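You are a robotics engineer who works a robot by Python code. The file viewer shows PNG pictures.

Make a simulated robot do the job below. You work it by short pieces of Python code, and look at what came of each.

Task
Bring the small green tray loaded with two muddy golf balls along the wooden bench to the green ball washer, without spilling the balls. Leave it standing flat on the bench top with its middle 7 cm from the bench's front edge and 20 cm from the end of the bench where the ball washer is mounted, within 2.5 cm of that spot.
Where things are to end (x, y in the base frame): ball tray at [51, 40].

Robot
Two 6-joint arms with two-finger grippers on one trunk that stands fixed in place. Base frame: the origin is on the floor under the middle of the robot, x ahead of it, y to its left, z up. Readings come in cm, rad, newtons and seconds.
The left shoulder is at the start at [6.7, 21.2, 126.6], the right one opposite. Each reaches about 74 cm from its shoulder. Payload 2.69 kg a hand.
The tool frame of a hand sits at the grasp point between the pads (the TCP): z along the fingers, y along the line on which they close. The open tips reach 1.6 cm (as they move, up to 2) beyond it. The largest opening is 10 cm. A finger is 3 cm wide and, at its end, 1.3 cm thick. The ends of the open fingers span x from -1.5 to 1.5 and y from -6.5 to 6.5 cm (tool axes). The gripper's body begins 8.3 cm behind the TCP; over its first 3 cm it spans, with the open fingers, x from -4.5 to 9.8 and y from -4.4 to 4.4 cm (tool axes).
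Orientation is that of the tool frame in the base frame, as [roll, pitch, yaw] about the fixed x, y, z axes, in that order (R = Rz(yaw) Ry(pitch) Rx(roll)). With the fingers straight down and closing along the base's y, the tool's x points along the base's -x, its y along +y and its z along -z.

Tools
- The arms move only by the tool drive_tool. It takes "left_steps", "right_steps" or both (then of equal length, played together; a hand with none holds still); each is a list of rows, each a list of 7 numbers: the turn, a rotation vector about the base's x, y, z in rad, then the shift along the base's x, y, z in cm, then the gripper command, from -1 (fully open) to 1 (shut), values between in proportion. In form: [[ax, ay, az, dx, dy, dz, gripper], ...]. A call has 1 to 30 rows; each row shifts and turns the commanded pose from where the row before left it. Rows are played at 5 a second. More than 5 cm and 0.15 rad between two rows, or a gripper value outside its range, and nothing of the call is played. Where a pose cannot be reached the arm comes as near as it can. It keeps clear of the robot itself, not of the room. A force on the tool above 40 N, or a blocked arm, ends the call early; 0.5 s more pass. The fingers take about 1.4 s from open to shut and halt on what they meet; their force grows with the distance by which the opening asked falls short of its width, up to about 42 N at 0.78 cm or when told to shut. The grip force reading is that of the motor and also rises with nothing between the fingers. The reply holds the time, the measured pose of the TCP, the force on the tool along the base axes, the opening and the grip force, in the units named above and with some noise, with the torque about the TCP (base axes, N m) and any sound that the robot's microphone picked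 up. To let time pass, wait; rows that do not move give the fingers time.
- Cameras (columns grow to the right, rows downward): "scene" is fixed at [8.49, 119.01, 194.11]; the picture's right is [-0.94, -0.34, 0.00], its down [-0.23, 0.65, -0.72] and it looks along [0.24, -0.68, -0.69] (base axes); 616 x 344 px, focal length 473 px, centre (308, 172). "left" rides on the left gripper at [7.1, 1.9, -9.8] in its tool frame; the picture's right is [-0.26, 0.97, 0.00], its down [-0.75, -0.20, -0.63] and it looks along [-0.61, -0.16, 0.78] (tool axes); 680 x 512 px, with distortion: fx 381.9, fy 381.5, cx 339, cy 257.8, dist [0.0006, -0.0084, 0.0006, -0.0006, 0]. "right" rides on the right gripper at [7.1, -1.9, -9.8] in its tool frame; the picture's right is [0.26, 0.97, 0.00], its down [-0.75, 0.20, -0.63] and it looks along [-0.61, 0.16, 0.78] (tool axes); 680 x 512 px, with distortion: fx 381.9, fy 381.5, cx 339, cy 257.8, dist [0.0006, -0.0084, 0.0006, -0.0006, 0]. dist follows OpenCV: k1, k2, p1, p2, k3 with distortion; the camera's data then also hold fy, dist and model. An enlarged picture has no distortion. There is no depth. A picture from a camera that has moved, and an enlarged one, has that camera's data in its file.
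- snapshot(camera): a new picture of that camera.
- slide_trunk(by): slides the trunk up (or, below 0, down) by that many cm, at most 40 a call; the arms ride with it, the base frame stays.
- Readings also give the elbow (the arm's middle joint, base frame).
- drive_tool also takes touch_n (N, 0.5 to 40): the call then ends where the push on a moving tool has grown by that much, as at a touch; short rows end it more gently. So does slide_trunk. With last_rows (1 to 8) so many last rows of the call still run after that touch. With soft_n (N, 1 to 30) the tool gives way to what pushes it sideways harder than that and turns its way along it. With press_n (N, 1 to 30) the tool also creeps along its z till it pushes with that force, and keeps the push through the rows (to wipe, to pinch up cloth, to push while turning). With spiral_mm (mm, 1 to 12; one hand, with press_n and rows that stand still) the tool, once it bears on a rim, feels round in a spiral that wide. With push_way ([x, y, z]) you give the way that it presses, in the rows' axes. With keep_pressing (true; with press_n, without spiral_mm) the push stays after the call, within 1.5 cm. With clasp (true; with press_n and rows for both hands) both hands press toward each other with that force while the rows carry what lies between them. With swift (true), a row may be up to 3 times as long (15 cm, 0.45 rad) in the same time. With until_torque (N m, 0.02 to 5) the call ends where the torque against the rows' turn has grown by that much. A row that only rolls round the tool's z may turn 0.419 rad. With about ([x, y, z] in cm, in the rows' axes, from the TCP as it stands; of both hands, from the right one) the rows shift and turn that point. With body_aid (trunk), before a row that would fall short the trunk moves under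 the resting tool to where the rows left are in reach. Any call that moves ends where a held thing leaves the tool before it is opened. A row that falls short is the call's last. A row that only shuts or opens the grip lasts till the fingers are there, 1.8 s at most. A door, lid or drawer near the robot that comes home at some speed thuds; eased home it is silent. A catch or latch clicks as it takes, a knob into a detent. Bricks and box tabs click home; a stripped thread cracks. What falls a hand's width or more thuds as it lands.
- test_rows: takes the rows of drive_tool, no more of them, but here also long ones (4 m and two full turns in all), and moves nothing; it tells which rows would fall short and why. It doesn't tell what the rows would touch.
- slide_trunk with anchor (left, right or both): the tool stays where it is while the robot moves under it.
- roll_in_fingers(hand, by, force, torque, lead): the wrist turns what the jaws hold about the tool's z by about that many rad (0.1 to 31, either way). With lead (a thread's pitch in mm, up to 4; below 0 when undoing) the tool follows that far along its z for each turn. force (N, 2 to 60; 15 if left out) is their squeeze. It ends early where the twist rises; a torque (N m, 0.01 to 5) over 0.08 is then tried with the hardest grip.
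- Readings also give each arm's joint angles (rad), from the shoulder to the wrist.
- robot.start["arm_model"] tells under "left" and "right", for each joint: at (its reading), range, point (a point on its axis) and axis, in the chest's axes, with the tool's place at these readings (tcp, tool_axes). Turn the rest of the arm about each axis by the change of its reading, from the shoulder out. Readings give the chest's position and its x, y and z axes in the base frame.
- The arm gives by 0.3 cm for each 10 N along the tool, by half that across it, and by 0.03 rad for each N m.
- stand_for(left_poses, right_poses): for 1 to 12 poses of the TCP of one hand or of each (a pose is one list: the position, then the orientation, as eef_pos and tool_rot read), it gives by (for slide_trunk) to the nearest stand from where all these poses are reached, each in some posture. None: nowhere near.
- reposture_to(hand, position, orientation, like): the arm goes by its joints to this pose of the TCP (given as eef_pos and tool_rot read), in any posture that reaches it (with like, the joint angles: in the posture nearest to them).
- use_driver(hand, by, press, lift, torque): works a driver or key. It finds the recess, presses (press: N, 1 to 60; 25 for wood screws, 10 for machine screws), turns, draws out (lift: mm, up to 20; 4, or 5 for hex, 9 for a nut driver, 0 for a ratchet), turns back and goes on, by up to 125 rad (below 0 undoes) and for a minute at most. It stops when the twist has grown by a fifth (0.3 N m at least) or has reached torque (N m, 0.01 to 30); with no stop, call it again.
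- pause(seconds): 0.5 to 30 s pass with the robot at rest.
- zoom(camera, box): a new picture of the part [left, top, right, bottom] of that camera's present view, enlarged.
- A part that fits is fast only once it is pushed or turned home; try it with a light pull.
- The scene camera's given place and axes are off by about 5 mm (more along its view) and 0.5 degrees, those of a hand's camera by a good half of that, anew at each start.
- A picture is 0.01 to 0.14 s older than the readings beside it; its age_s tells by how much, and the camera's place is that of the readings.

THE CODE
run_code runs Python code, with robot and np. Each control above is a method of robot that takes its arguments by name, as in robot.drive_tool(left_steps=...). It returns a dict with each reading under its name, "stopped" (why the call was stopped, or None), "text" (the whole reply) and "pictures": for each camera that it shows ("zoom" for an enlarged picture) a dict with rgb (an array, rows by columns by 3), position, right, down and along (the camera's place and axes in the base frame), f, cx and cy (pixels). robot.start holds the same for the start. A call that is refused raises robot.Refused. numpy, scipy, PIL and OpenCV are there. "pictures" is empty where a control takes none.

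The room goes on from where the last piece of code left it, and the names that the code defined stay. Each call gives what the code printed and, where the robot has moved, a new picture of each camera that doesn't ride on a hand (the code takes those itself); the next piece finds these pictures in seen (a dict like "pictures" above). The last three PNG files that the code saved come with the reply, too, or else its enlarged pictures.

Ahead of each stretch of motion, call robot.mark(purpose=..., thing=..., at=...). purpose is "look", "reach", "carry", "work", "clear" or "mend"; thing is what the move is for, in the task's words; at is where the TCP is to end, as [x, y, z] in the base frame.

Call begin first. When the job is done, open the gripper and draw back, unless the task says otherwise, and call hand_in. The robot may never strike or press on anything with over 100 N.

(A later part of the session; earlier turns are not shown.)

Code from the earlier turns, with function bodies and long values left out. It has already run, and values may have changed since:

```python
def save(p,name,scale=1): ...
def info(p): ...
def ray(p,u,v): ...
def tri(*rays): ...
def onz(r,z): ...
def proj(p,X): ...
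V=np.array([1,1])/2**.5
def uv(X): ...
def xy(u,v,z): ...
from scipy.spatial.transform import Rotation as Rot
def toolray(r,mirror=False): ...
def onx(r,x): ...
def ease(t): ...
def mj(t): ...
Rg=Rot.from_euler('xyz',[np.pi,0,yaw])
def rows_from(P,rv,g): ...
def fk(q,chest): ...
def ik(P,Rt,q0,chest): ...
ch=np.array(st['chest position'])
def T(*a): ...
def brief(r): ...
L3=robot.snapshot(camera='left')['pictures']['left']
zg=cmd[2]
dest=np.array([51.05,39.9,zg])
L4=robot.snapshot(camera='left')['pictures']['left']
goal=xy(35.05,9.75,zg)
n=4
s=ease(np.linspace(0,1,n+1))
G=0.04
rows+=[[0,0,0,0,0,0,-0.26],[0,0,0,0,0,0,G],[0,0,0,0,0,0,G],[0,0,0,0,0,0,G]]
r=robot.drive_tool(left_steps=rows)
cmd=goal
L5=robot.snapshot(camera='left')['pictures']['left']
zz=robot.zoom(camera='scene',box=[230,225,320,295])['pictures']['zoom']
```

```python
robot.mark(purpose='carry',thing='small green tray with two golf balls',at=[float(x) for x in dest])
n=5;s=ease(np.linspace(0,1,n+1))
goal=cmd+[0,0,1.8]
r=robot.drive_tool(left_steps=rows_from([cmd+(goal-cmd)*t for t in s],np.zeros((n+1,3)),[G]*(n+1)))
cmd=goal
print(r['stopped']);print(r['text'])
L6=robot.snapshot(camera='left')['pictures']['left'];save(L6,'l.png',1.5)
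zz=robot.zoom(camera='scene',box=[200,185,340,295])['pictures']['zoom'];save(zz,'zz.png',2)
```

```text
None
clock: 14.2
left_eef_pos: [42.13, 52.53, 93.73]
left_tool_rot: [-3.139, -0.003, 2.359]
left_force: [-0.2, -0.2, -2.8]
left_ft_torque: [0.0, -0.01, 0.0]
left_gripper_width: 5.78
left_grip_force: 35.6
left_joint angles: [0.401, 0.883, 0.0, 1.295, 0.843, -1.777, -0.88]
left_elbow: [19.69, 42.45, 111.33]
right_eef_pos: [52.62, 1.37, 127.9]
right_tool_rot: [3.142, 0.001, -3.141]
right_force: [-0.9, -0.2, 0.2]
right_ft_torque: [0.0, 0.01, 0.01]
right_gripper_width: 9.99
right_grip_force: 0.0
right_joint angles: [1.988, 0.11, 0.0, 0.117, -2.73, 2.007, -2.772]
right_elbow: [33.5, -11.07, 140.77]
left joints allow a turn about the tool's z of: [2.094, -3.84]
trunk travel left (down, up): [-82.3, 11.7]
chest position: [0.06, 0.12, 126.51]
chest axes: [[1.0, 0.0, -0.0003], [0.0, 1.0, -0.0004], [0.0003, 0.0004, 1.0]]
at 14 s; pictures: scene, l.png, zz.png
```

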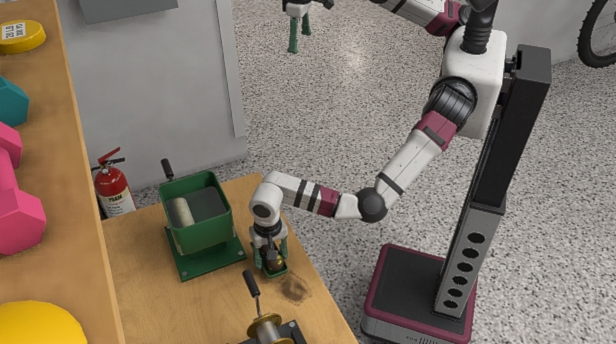

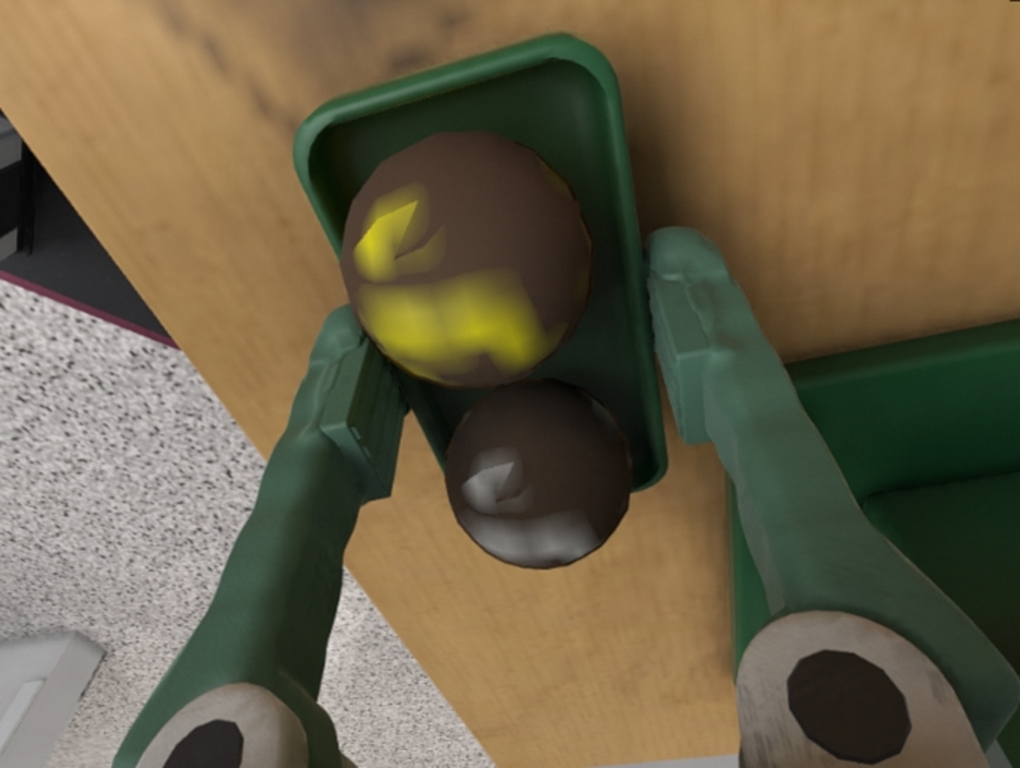

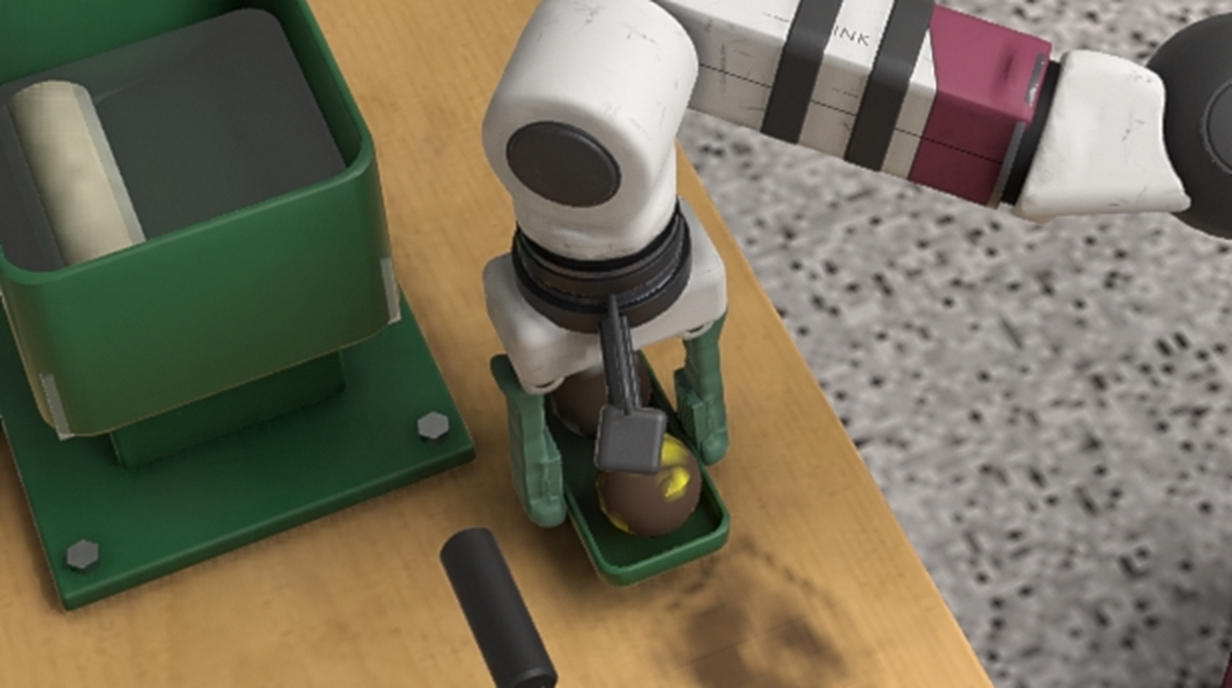

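```python
robot.mark(purpose='carry',thing='small green tray with two golf balls',at=[float(x) for x in dest])
n=17;tt=np.linspace(0,1,n+1);s=mj(tt)
dest=np.array([51.05,39.85,zg])
ctrl=xy(29,7,0)
P=[]
for t,a in zip(tt,s):
    p=(1-a)**2*cmd+2*a*(1-a)*ctrl+a*a*dest
    p[2]=cmd[2]-1.0*ease(np.clip((t-0.6)/0.4,0,1));P.append(p)
rows=rows_from(P,np.zeros((n+1,3)),[G]*(n+1))
t=robot.test_rows(left_steps=rows);print(t['text'])
if 'fall short:' not in t['text']:
    r=robot.drive_tool(left_steps=rows);cmd=P[-1];brief(r)
    if r['stopped'] is None and r['left_grip_force']>20:
        r=robot.drive_tool(left_steps=[[0,0,0,0,0,d,G] for d in (-0.25,-0.25,-0.2,-0.1,-0.08,0,0)],touch_n=4)
        print(r['stopped']);print(r['text'])
L7=robot.snapshot(camera='left')['pictures']['left'];save(L7,'l.png',1.5)
zz=robot.zoom(camera='scene',box=[200,165,340,275])['pictures']['zoom'];save(zz,'zz.png',2)
```

```text
every row is in reach
{'stopped': None, 'clock': 17.9, 'left_eef_pos': [51.15, 39.92, 92.8], 'left_tool_rot': [-3.139, -0.003, 2.359], 'left_force': [-0.8, 0.7, -2.0], 'left_ft_torque': [0.0, 0.03, 0.04], 'left_gripper_width': 5.78, 'left_grip_force': 36.3, 'left_joint angles': [0.672, 0.508, 0.0, 1.15, 0.476, -1.845, -0.789]}
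None
clock: 19.5
left_eef_pos: [51.11, 39.82, 91.97]
left_tool_rot: [-3.139, -0.003, 2.359]
left_force: [1.3, -0.3, 1.6]
left_mean force: [0.18, 0.28, 1.52]
left_ft_torque: [-0.02, 0.01, -0.03]
left_gripper_width: 5.78
left_grip_force: 36.2
left_joint angles: [0.668, 0.499, 0.0, 1.129, 0.468, -1.82, -0.798]
left_elbow: [27.9, 32.63, 109.09]
right_eef_pos: [52.59, 1.32, 127.91]
right_tool_rot: [3.142, 0.001, -3.141]
right_force: [1.4, -0.3, 1.4]
right_mean force: [-0.14, 0.55, 0.21]
right_ft_torque: [-0.03, 0.0, -0.02]
right_gripper_width: 9.99
right_grip_force: 0.2
right_joint angles: [1.988, 0.11, 0.0, 0.117, -2.73, 2.007, -2.772]
right_elbow: [33.5, -11.07, 140.77]
left joints allow a turn about the tool's z of: [2.094, -3.665]
trunk travel left (down, up): [-82.3, 11.7]
chest position: [0.03, 0.07, 126.51]
chest axes: [[1.0, 0.0, 0.0], [0.0, 1.0, 0.0], [0.0, 0.0, 1.0]]
at 20 s; pictures: scene, l.png, zz.png
```

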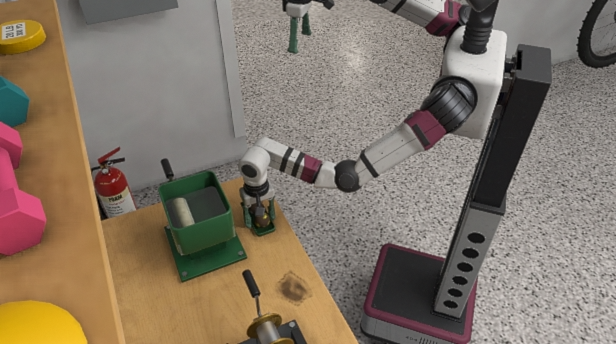

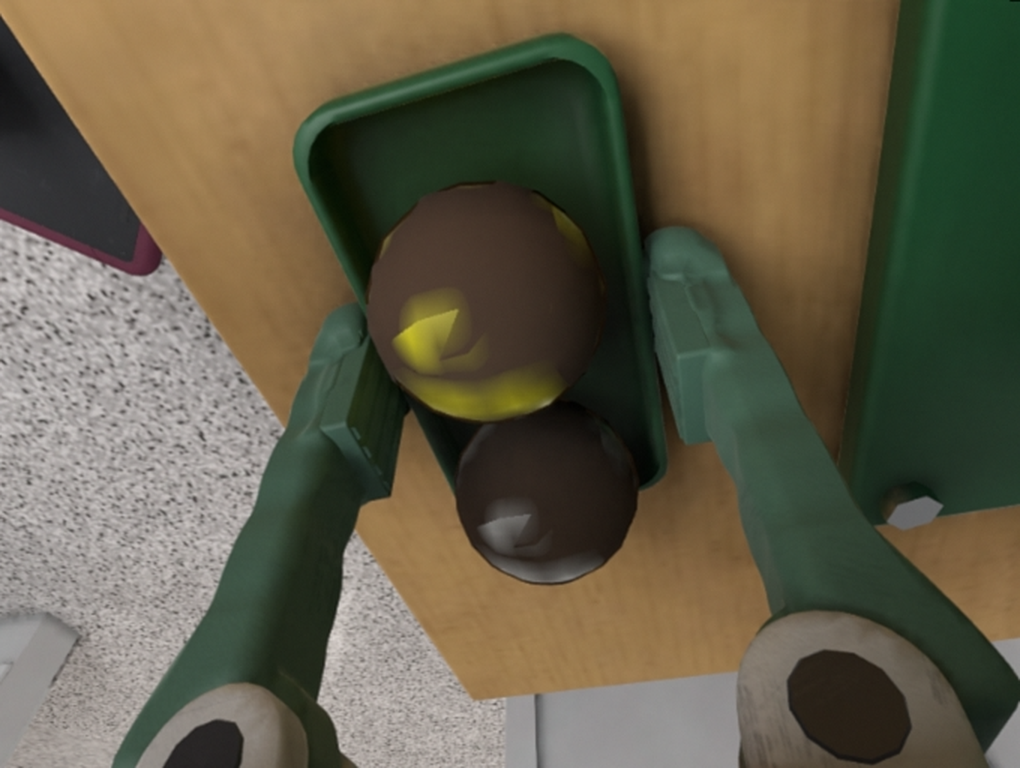

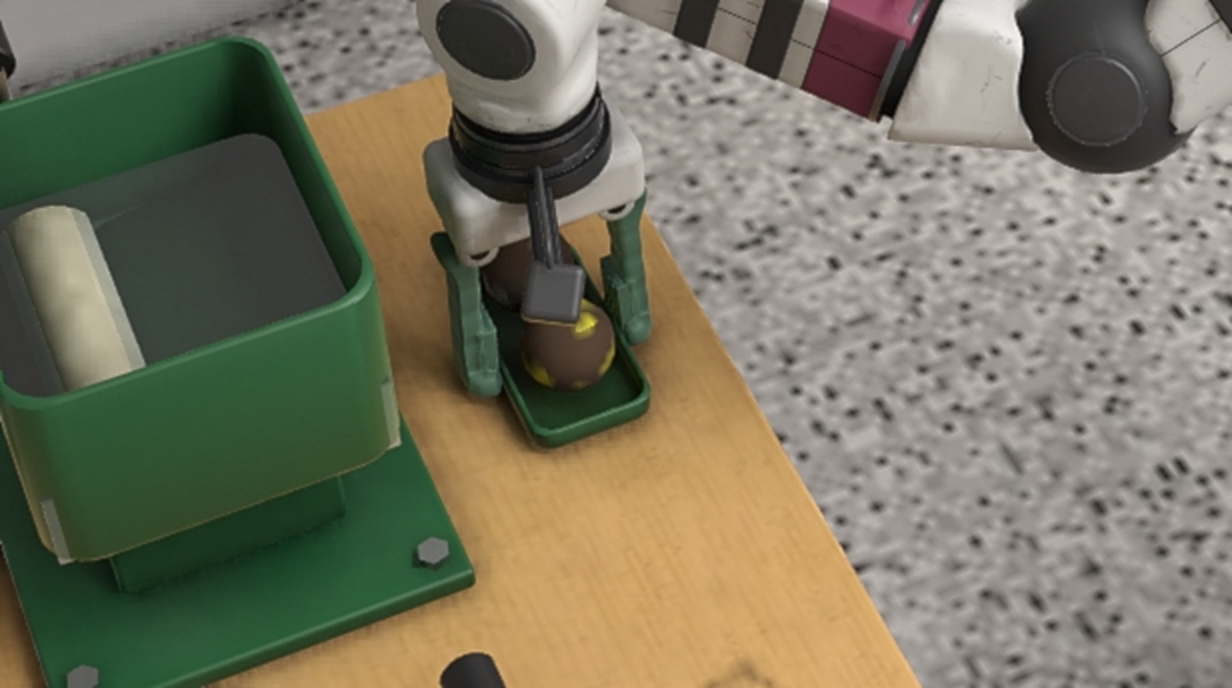

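```python
print('edges',[uv(onz(ray(L7,a[0]/1.5,a[1]/1.5),90)).tolist() for a in [(0,15),(283,425),(473,699),(738,671)]])
print('tray',[uv(onz(ray(L7,a[0]/1.5,a[1]/1.5),91.05)).tolist() for a in [(294,168),(617,90),(666,462),(645,488),(440,82)]])
cmd=np.array([51.05,39.85,zg-0.08])
n=12;s=ease(np.linspace(0,1,n+1))
late=np.clip((s-0.3)/0.7,0,1)
P=[cmd+np.array([0,0,13*a])+np.r_[-3*V,0]*b*b for a,b in zip(s,late)]
rv=[np.array([0.3,-0.954,0])*0.36*b**1.2 for b in late]
q=np.array(r['left_joint angles'])
for p,w in zip(P,rv):
    q,c=ik(p,Rot.from_rotvec(w)*Rg,q,ch);print(uv(p),q.round(2))
rows=[[0,0,0,0,0,0,-0.6]]+rows_from(P,rv,[-0.6]*(n+1))
print(robot.test_rows(left_steps=rows)['text'])
```

```text
edges [[28.22, -0.01, 90.0], [18.17, -0.01, 90.0], [0.04, -0.04, 90.0], [-0.27, 12.08, 90.0]]
tray [[24.71, 4.16, 91.05], [24.49, 10.08, 91.05], [15.11, 10.06, 91.05], [14.19, 9.4, 91.05], [25.37, 7.21, 91.05]]
[19.94  7.   91.94] [ 0.66  0.5  -0.    1.14  0.47 -1.82 -0.8 ]
[19.94  7.   92.2 ] [ 0.66  0.5   0.    1.15  0.47 -1.83 -0.79]
[19.94  7.   92.9 ] [ 0.67  0.51 -0.    1.17  0.48 -1.85 -0.78]
[19.94  7.   93.97] [ 0.67  0.52  0.    1.2   0.5  -1.89 -0.77]
[19.94  7.   95.31] [ 0.68  0.53  0.    1.23  0.51 -1.93 -0.76]
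[19.94  6.96 96.83] [ 0.67  0.55  0.    1.31  0.53 -1.97 -0.73]
[19.94  6.76 98.44] [ 0.64  0.57 -0.    1.43  0.56 -1.99 -0.68]
[ 19.94   6.36 100.05] [ 0.6   0.59 -0.    1.56  0.58 -2.01 -0.63]
[ 19.94   5.81 101.57] [ 0.57  0.61  0.    1.69  0.59 -2.03 -0.57]
[ 19.94   5.19 102.91] [ 0.54  0.63 -0.    1.8   0.59 -2.04 -0.53]
[ 19.94   4.6  103.98] [ 0.52  0.63  0.    1.89  0.59 -2.04 -0.49]
[ 19.94   4.17 104.68] [ 0.5   0.64 -0.    1.94  0.59 -2.05 -0.47]
[ 19.94   4.   104.94] [ 0.5   0.64  0.    1.96  0.59 -2.05 -0.46]
left hand would fall short: row 10 (row 10: joint 5 at its end (1 is at the shoulder); short by 1.7 cm and 0.052 rad; another posture of the arm reaches the last pose; with body_aid the robot looks for a place from which the rows are in reach)
at 20 s; pictures: scene
```

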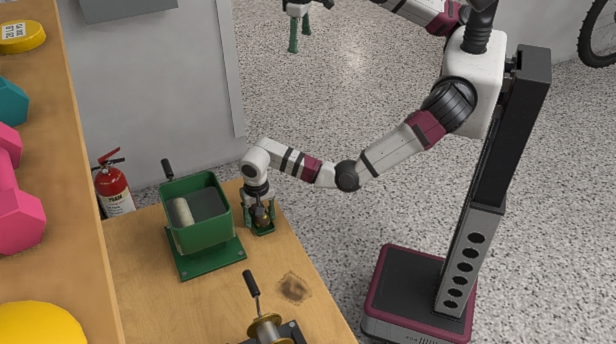

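```python
robot.mark(purpose='clear',thing='small green tray with two golf balls',at=[51.05,39.85,103.0])
r=robot.drive_tool(left_steps=[[0,0,0,0,0,0,-0.6]]);brief(r)
if r['left_gripper_width']>7.2:
    r=robot.slide_trunk(by=11);print(r['text'])
L8=robot.snapshot(camera='left')['pictures']['left'];save(L8,'l.png',1.5)
zz=robot.zoom(camera='scene',box=[140,150,380,344])['pictures']['zoom'];save(zz,'zz.png',2)
```

```text
{'stopped': None, 'clock': 20.6, 'left_eef_pos': [51.06, 39.78, 91.9], 'left_tool_rot': [-3.139, -0.003, 2.359], 'left_force': [0.5, 0.6, 0.2], 'left_ft_torque': [0.01, -0.03, 0.02], 'left_gripper_width': 8.06, 'left_grip_force': 0.6, 'left_joint angles': [0.663, 0.497, 0.0, 1.133, 0.466, -1.82, -0.796]}
clock: 22.4
left_eef_pos: [51.05, 39.7, 102.72]
left_tool_rot: [-3.138, -0.003, 2.359]
left_force: [-0.5, 0.7, 0.0]
left_ft_torque: [0.0, -0.02, -0.02]
left_gripper_width: 8.06
left_grip_force: 0.1
left_joint angles: [0.665, 0.497, 0.0, 1.131, 0.466, -1.819, -0.796]
left_elbow: [27.69, 32.41, 119.96]
right_eef_pos: [52.74, 1.27, 138.81]
right_tool_rot: [-3.14, -0.001, -3.141]
right_force: [-0.5, 0.6, -1.0]
right_ft_torque: [-0.01, 0.04, -0.01]
right_gripper_width: 9.99
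right_grip_force: 0.1
right_joint angles: [1.986, 0.11, 0.0, 0.119, -2.73, 2.011, -2.772]
right_elbow: [33.49, -11.15, 151.76]
trunk travel left (down, up): [-93.3, 0.7]
chest position: [0.03, 0.04, 137.5]
chest axes: [[1.0, 0.0, -0.0007], [0.0, 1.0, -0.0003], [0.0007, 0.0003, 1.0]]
at 22 s; pictures: scene, l.png, zz.png
```

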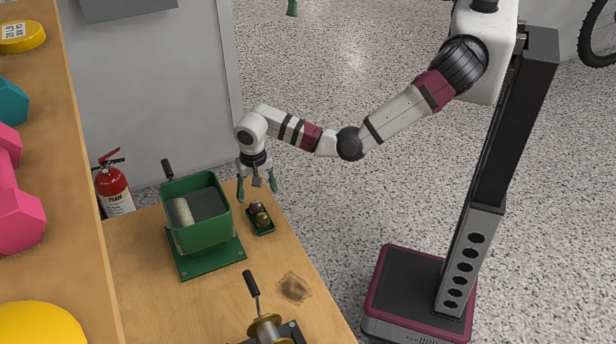

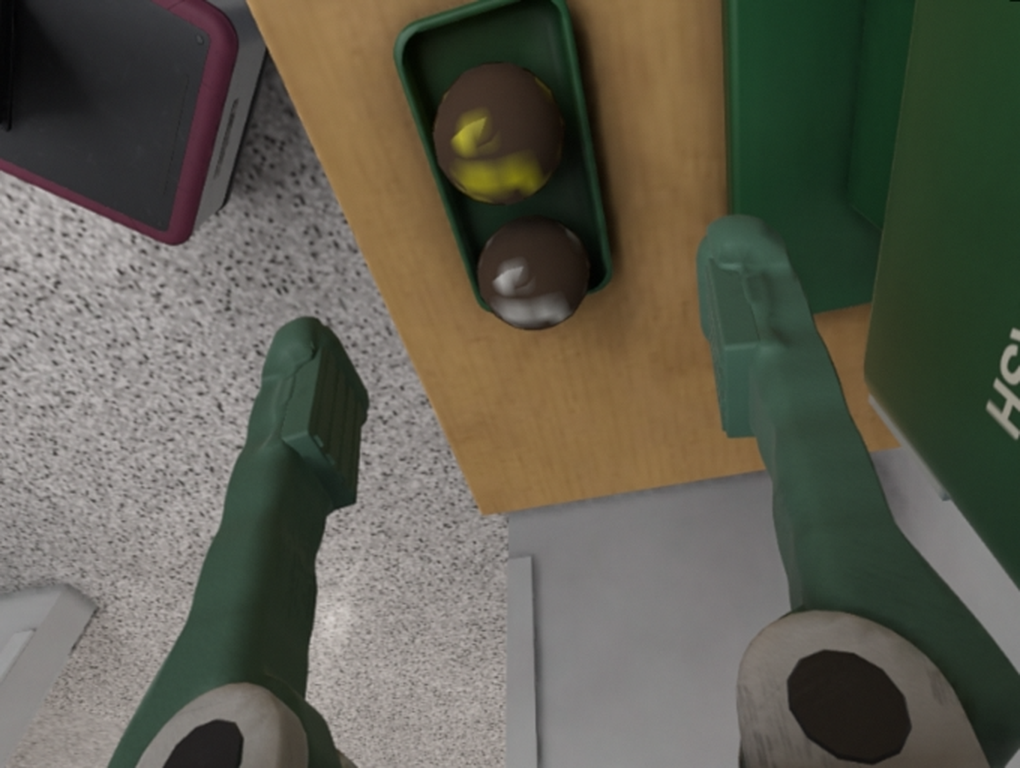

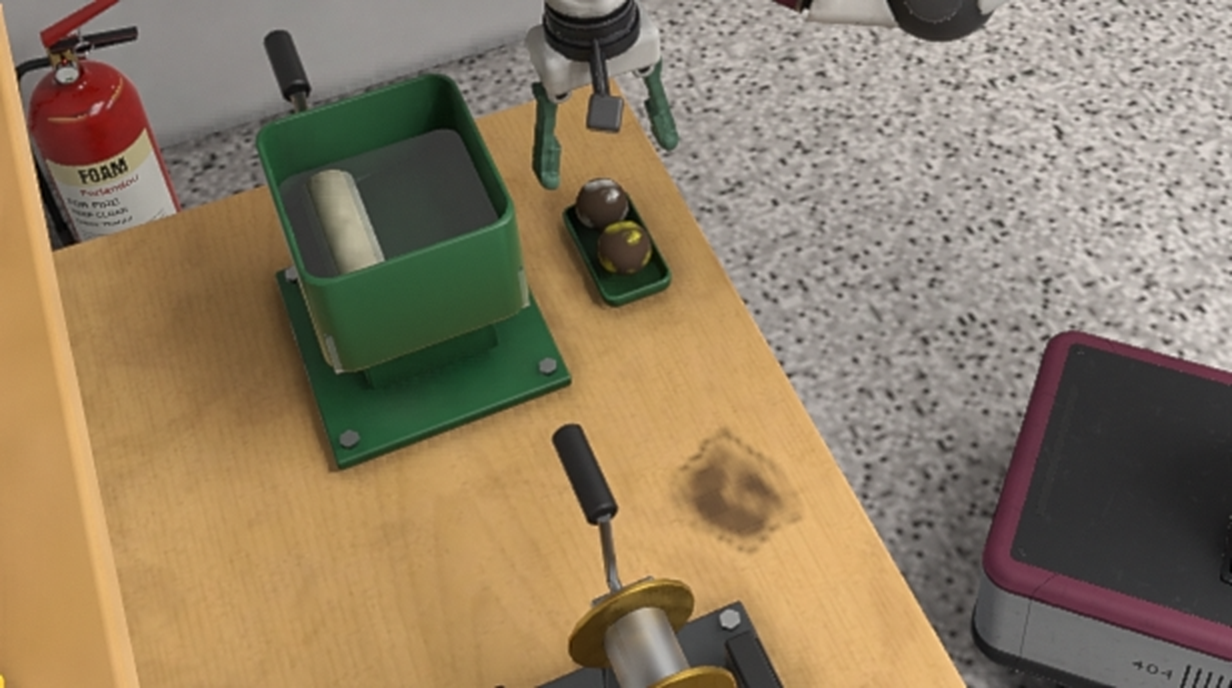

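```python
e=[uv(onz(ray(L8,a[0]/1.5,a[1]/1.5),90)) for a in [(246,0),(483,514),(760,470)]];print(e)
t=[uv(onz(ray(L8,a[0]/1.5,a[1]/1.5),91.05)) for a in [(436,188),(592,145),(450,14),(592,293)]];print(t)
u_,v_=(t[2][0]+t[3][0])/2,(t[0][1]+t[1][1])/2
print(u_,v_,xy(u_,v_,90))
zz=robot.zoom(camera='scene',box=[225,185,300,245])['pictures']['zoom'];save(zz,'zz.png',2)
```

```text
[array([2.741e+01, 8.000e-02, 9.000e+01]), array([8.0e-02, 1.1e-01, 9.0e+01]), array([-0.2 , 16.57, 90.  ])]
[array([20.25,  4.27, 91.05]), array([20.29, 10.22, 91.05]), array([25.39,  6.55, 91.05]), array([14.3 ,  9.19, 91.05])]
19.845 7.245 [51.29045456 39.9555227  90.        ]
at 22 s; pictures: zz.png
```

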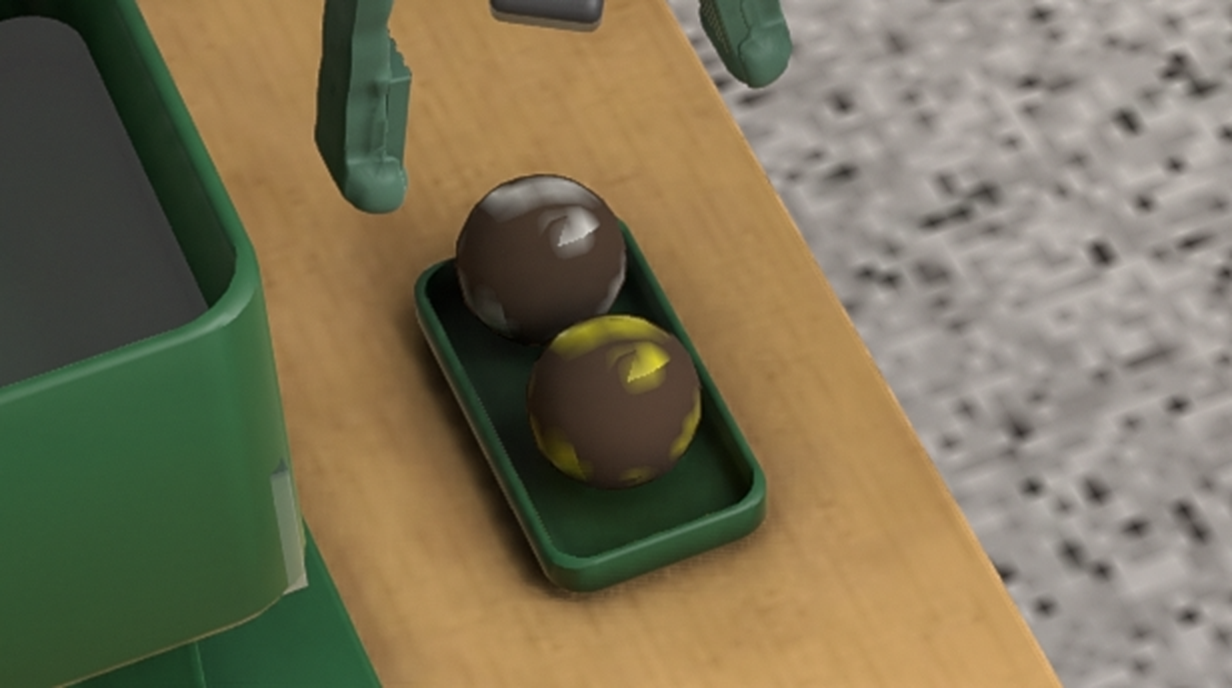

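Request:
hand_in()

```text
Handed in.
```

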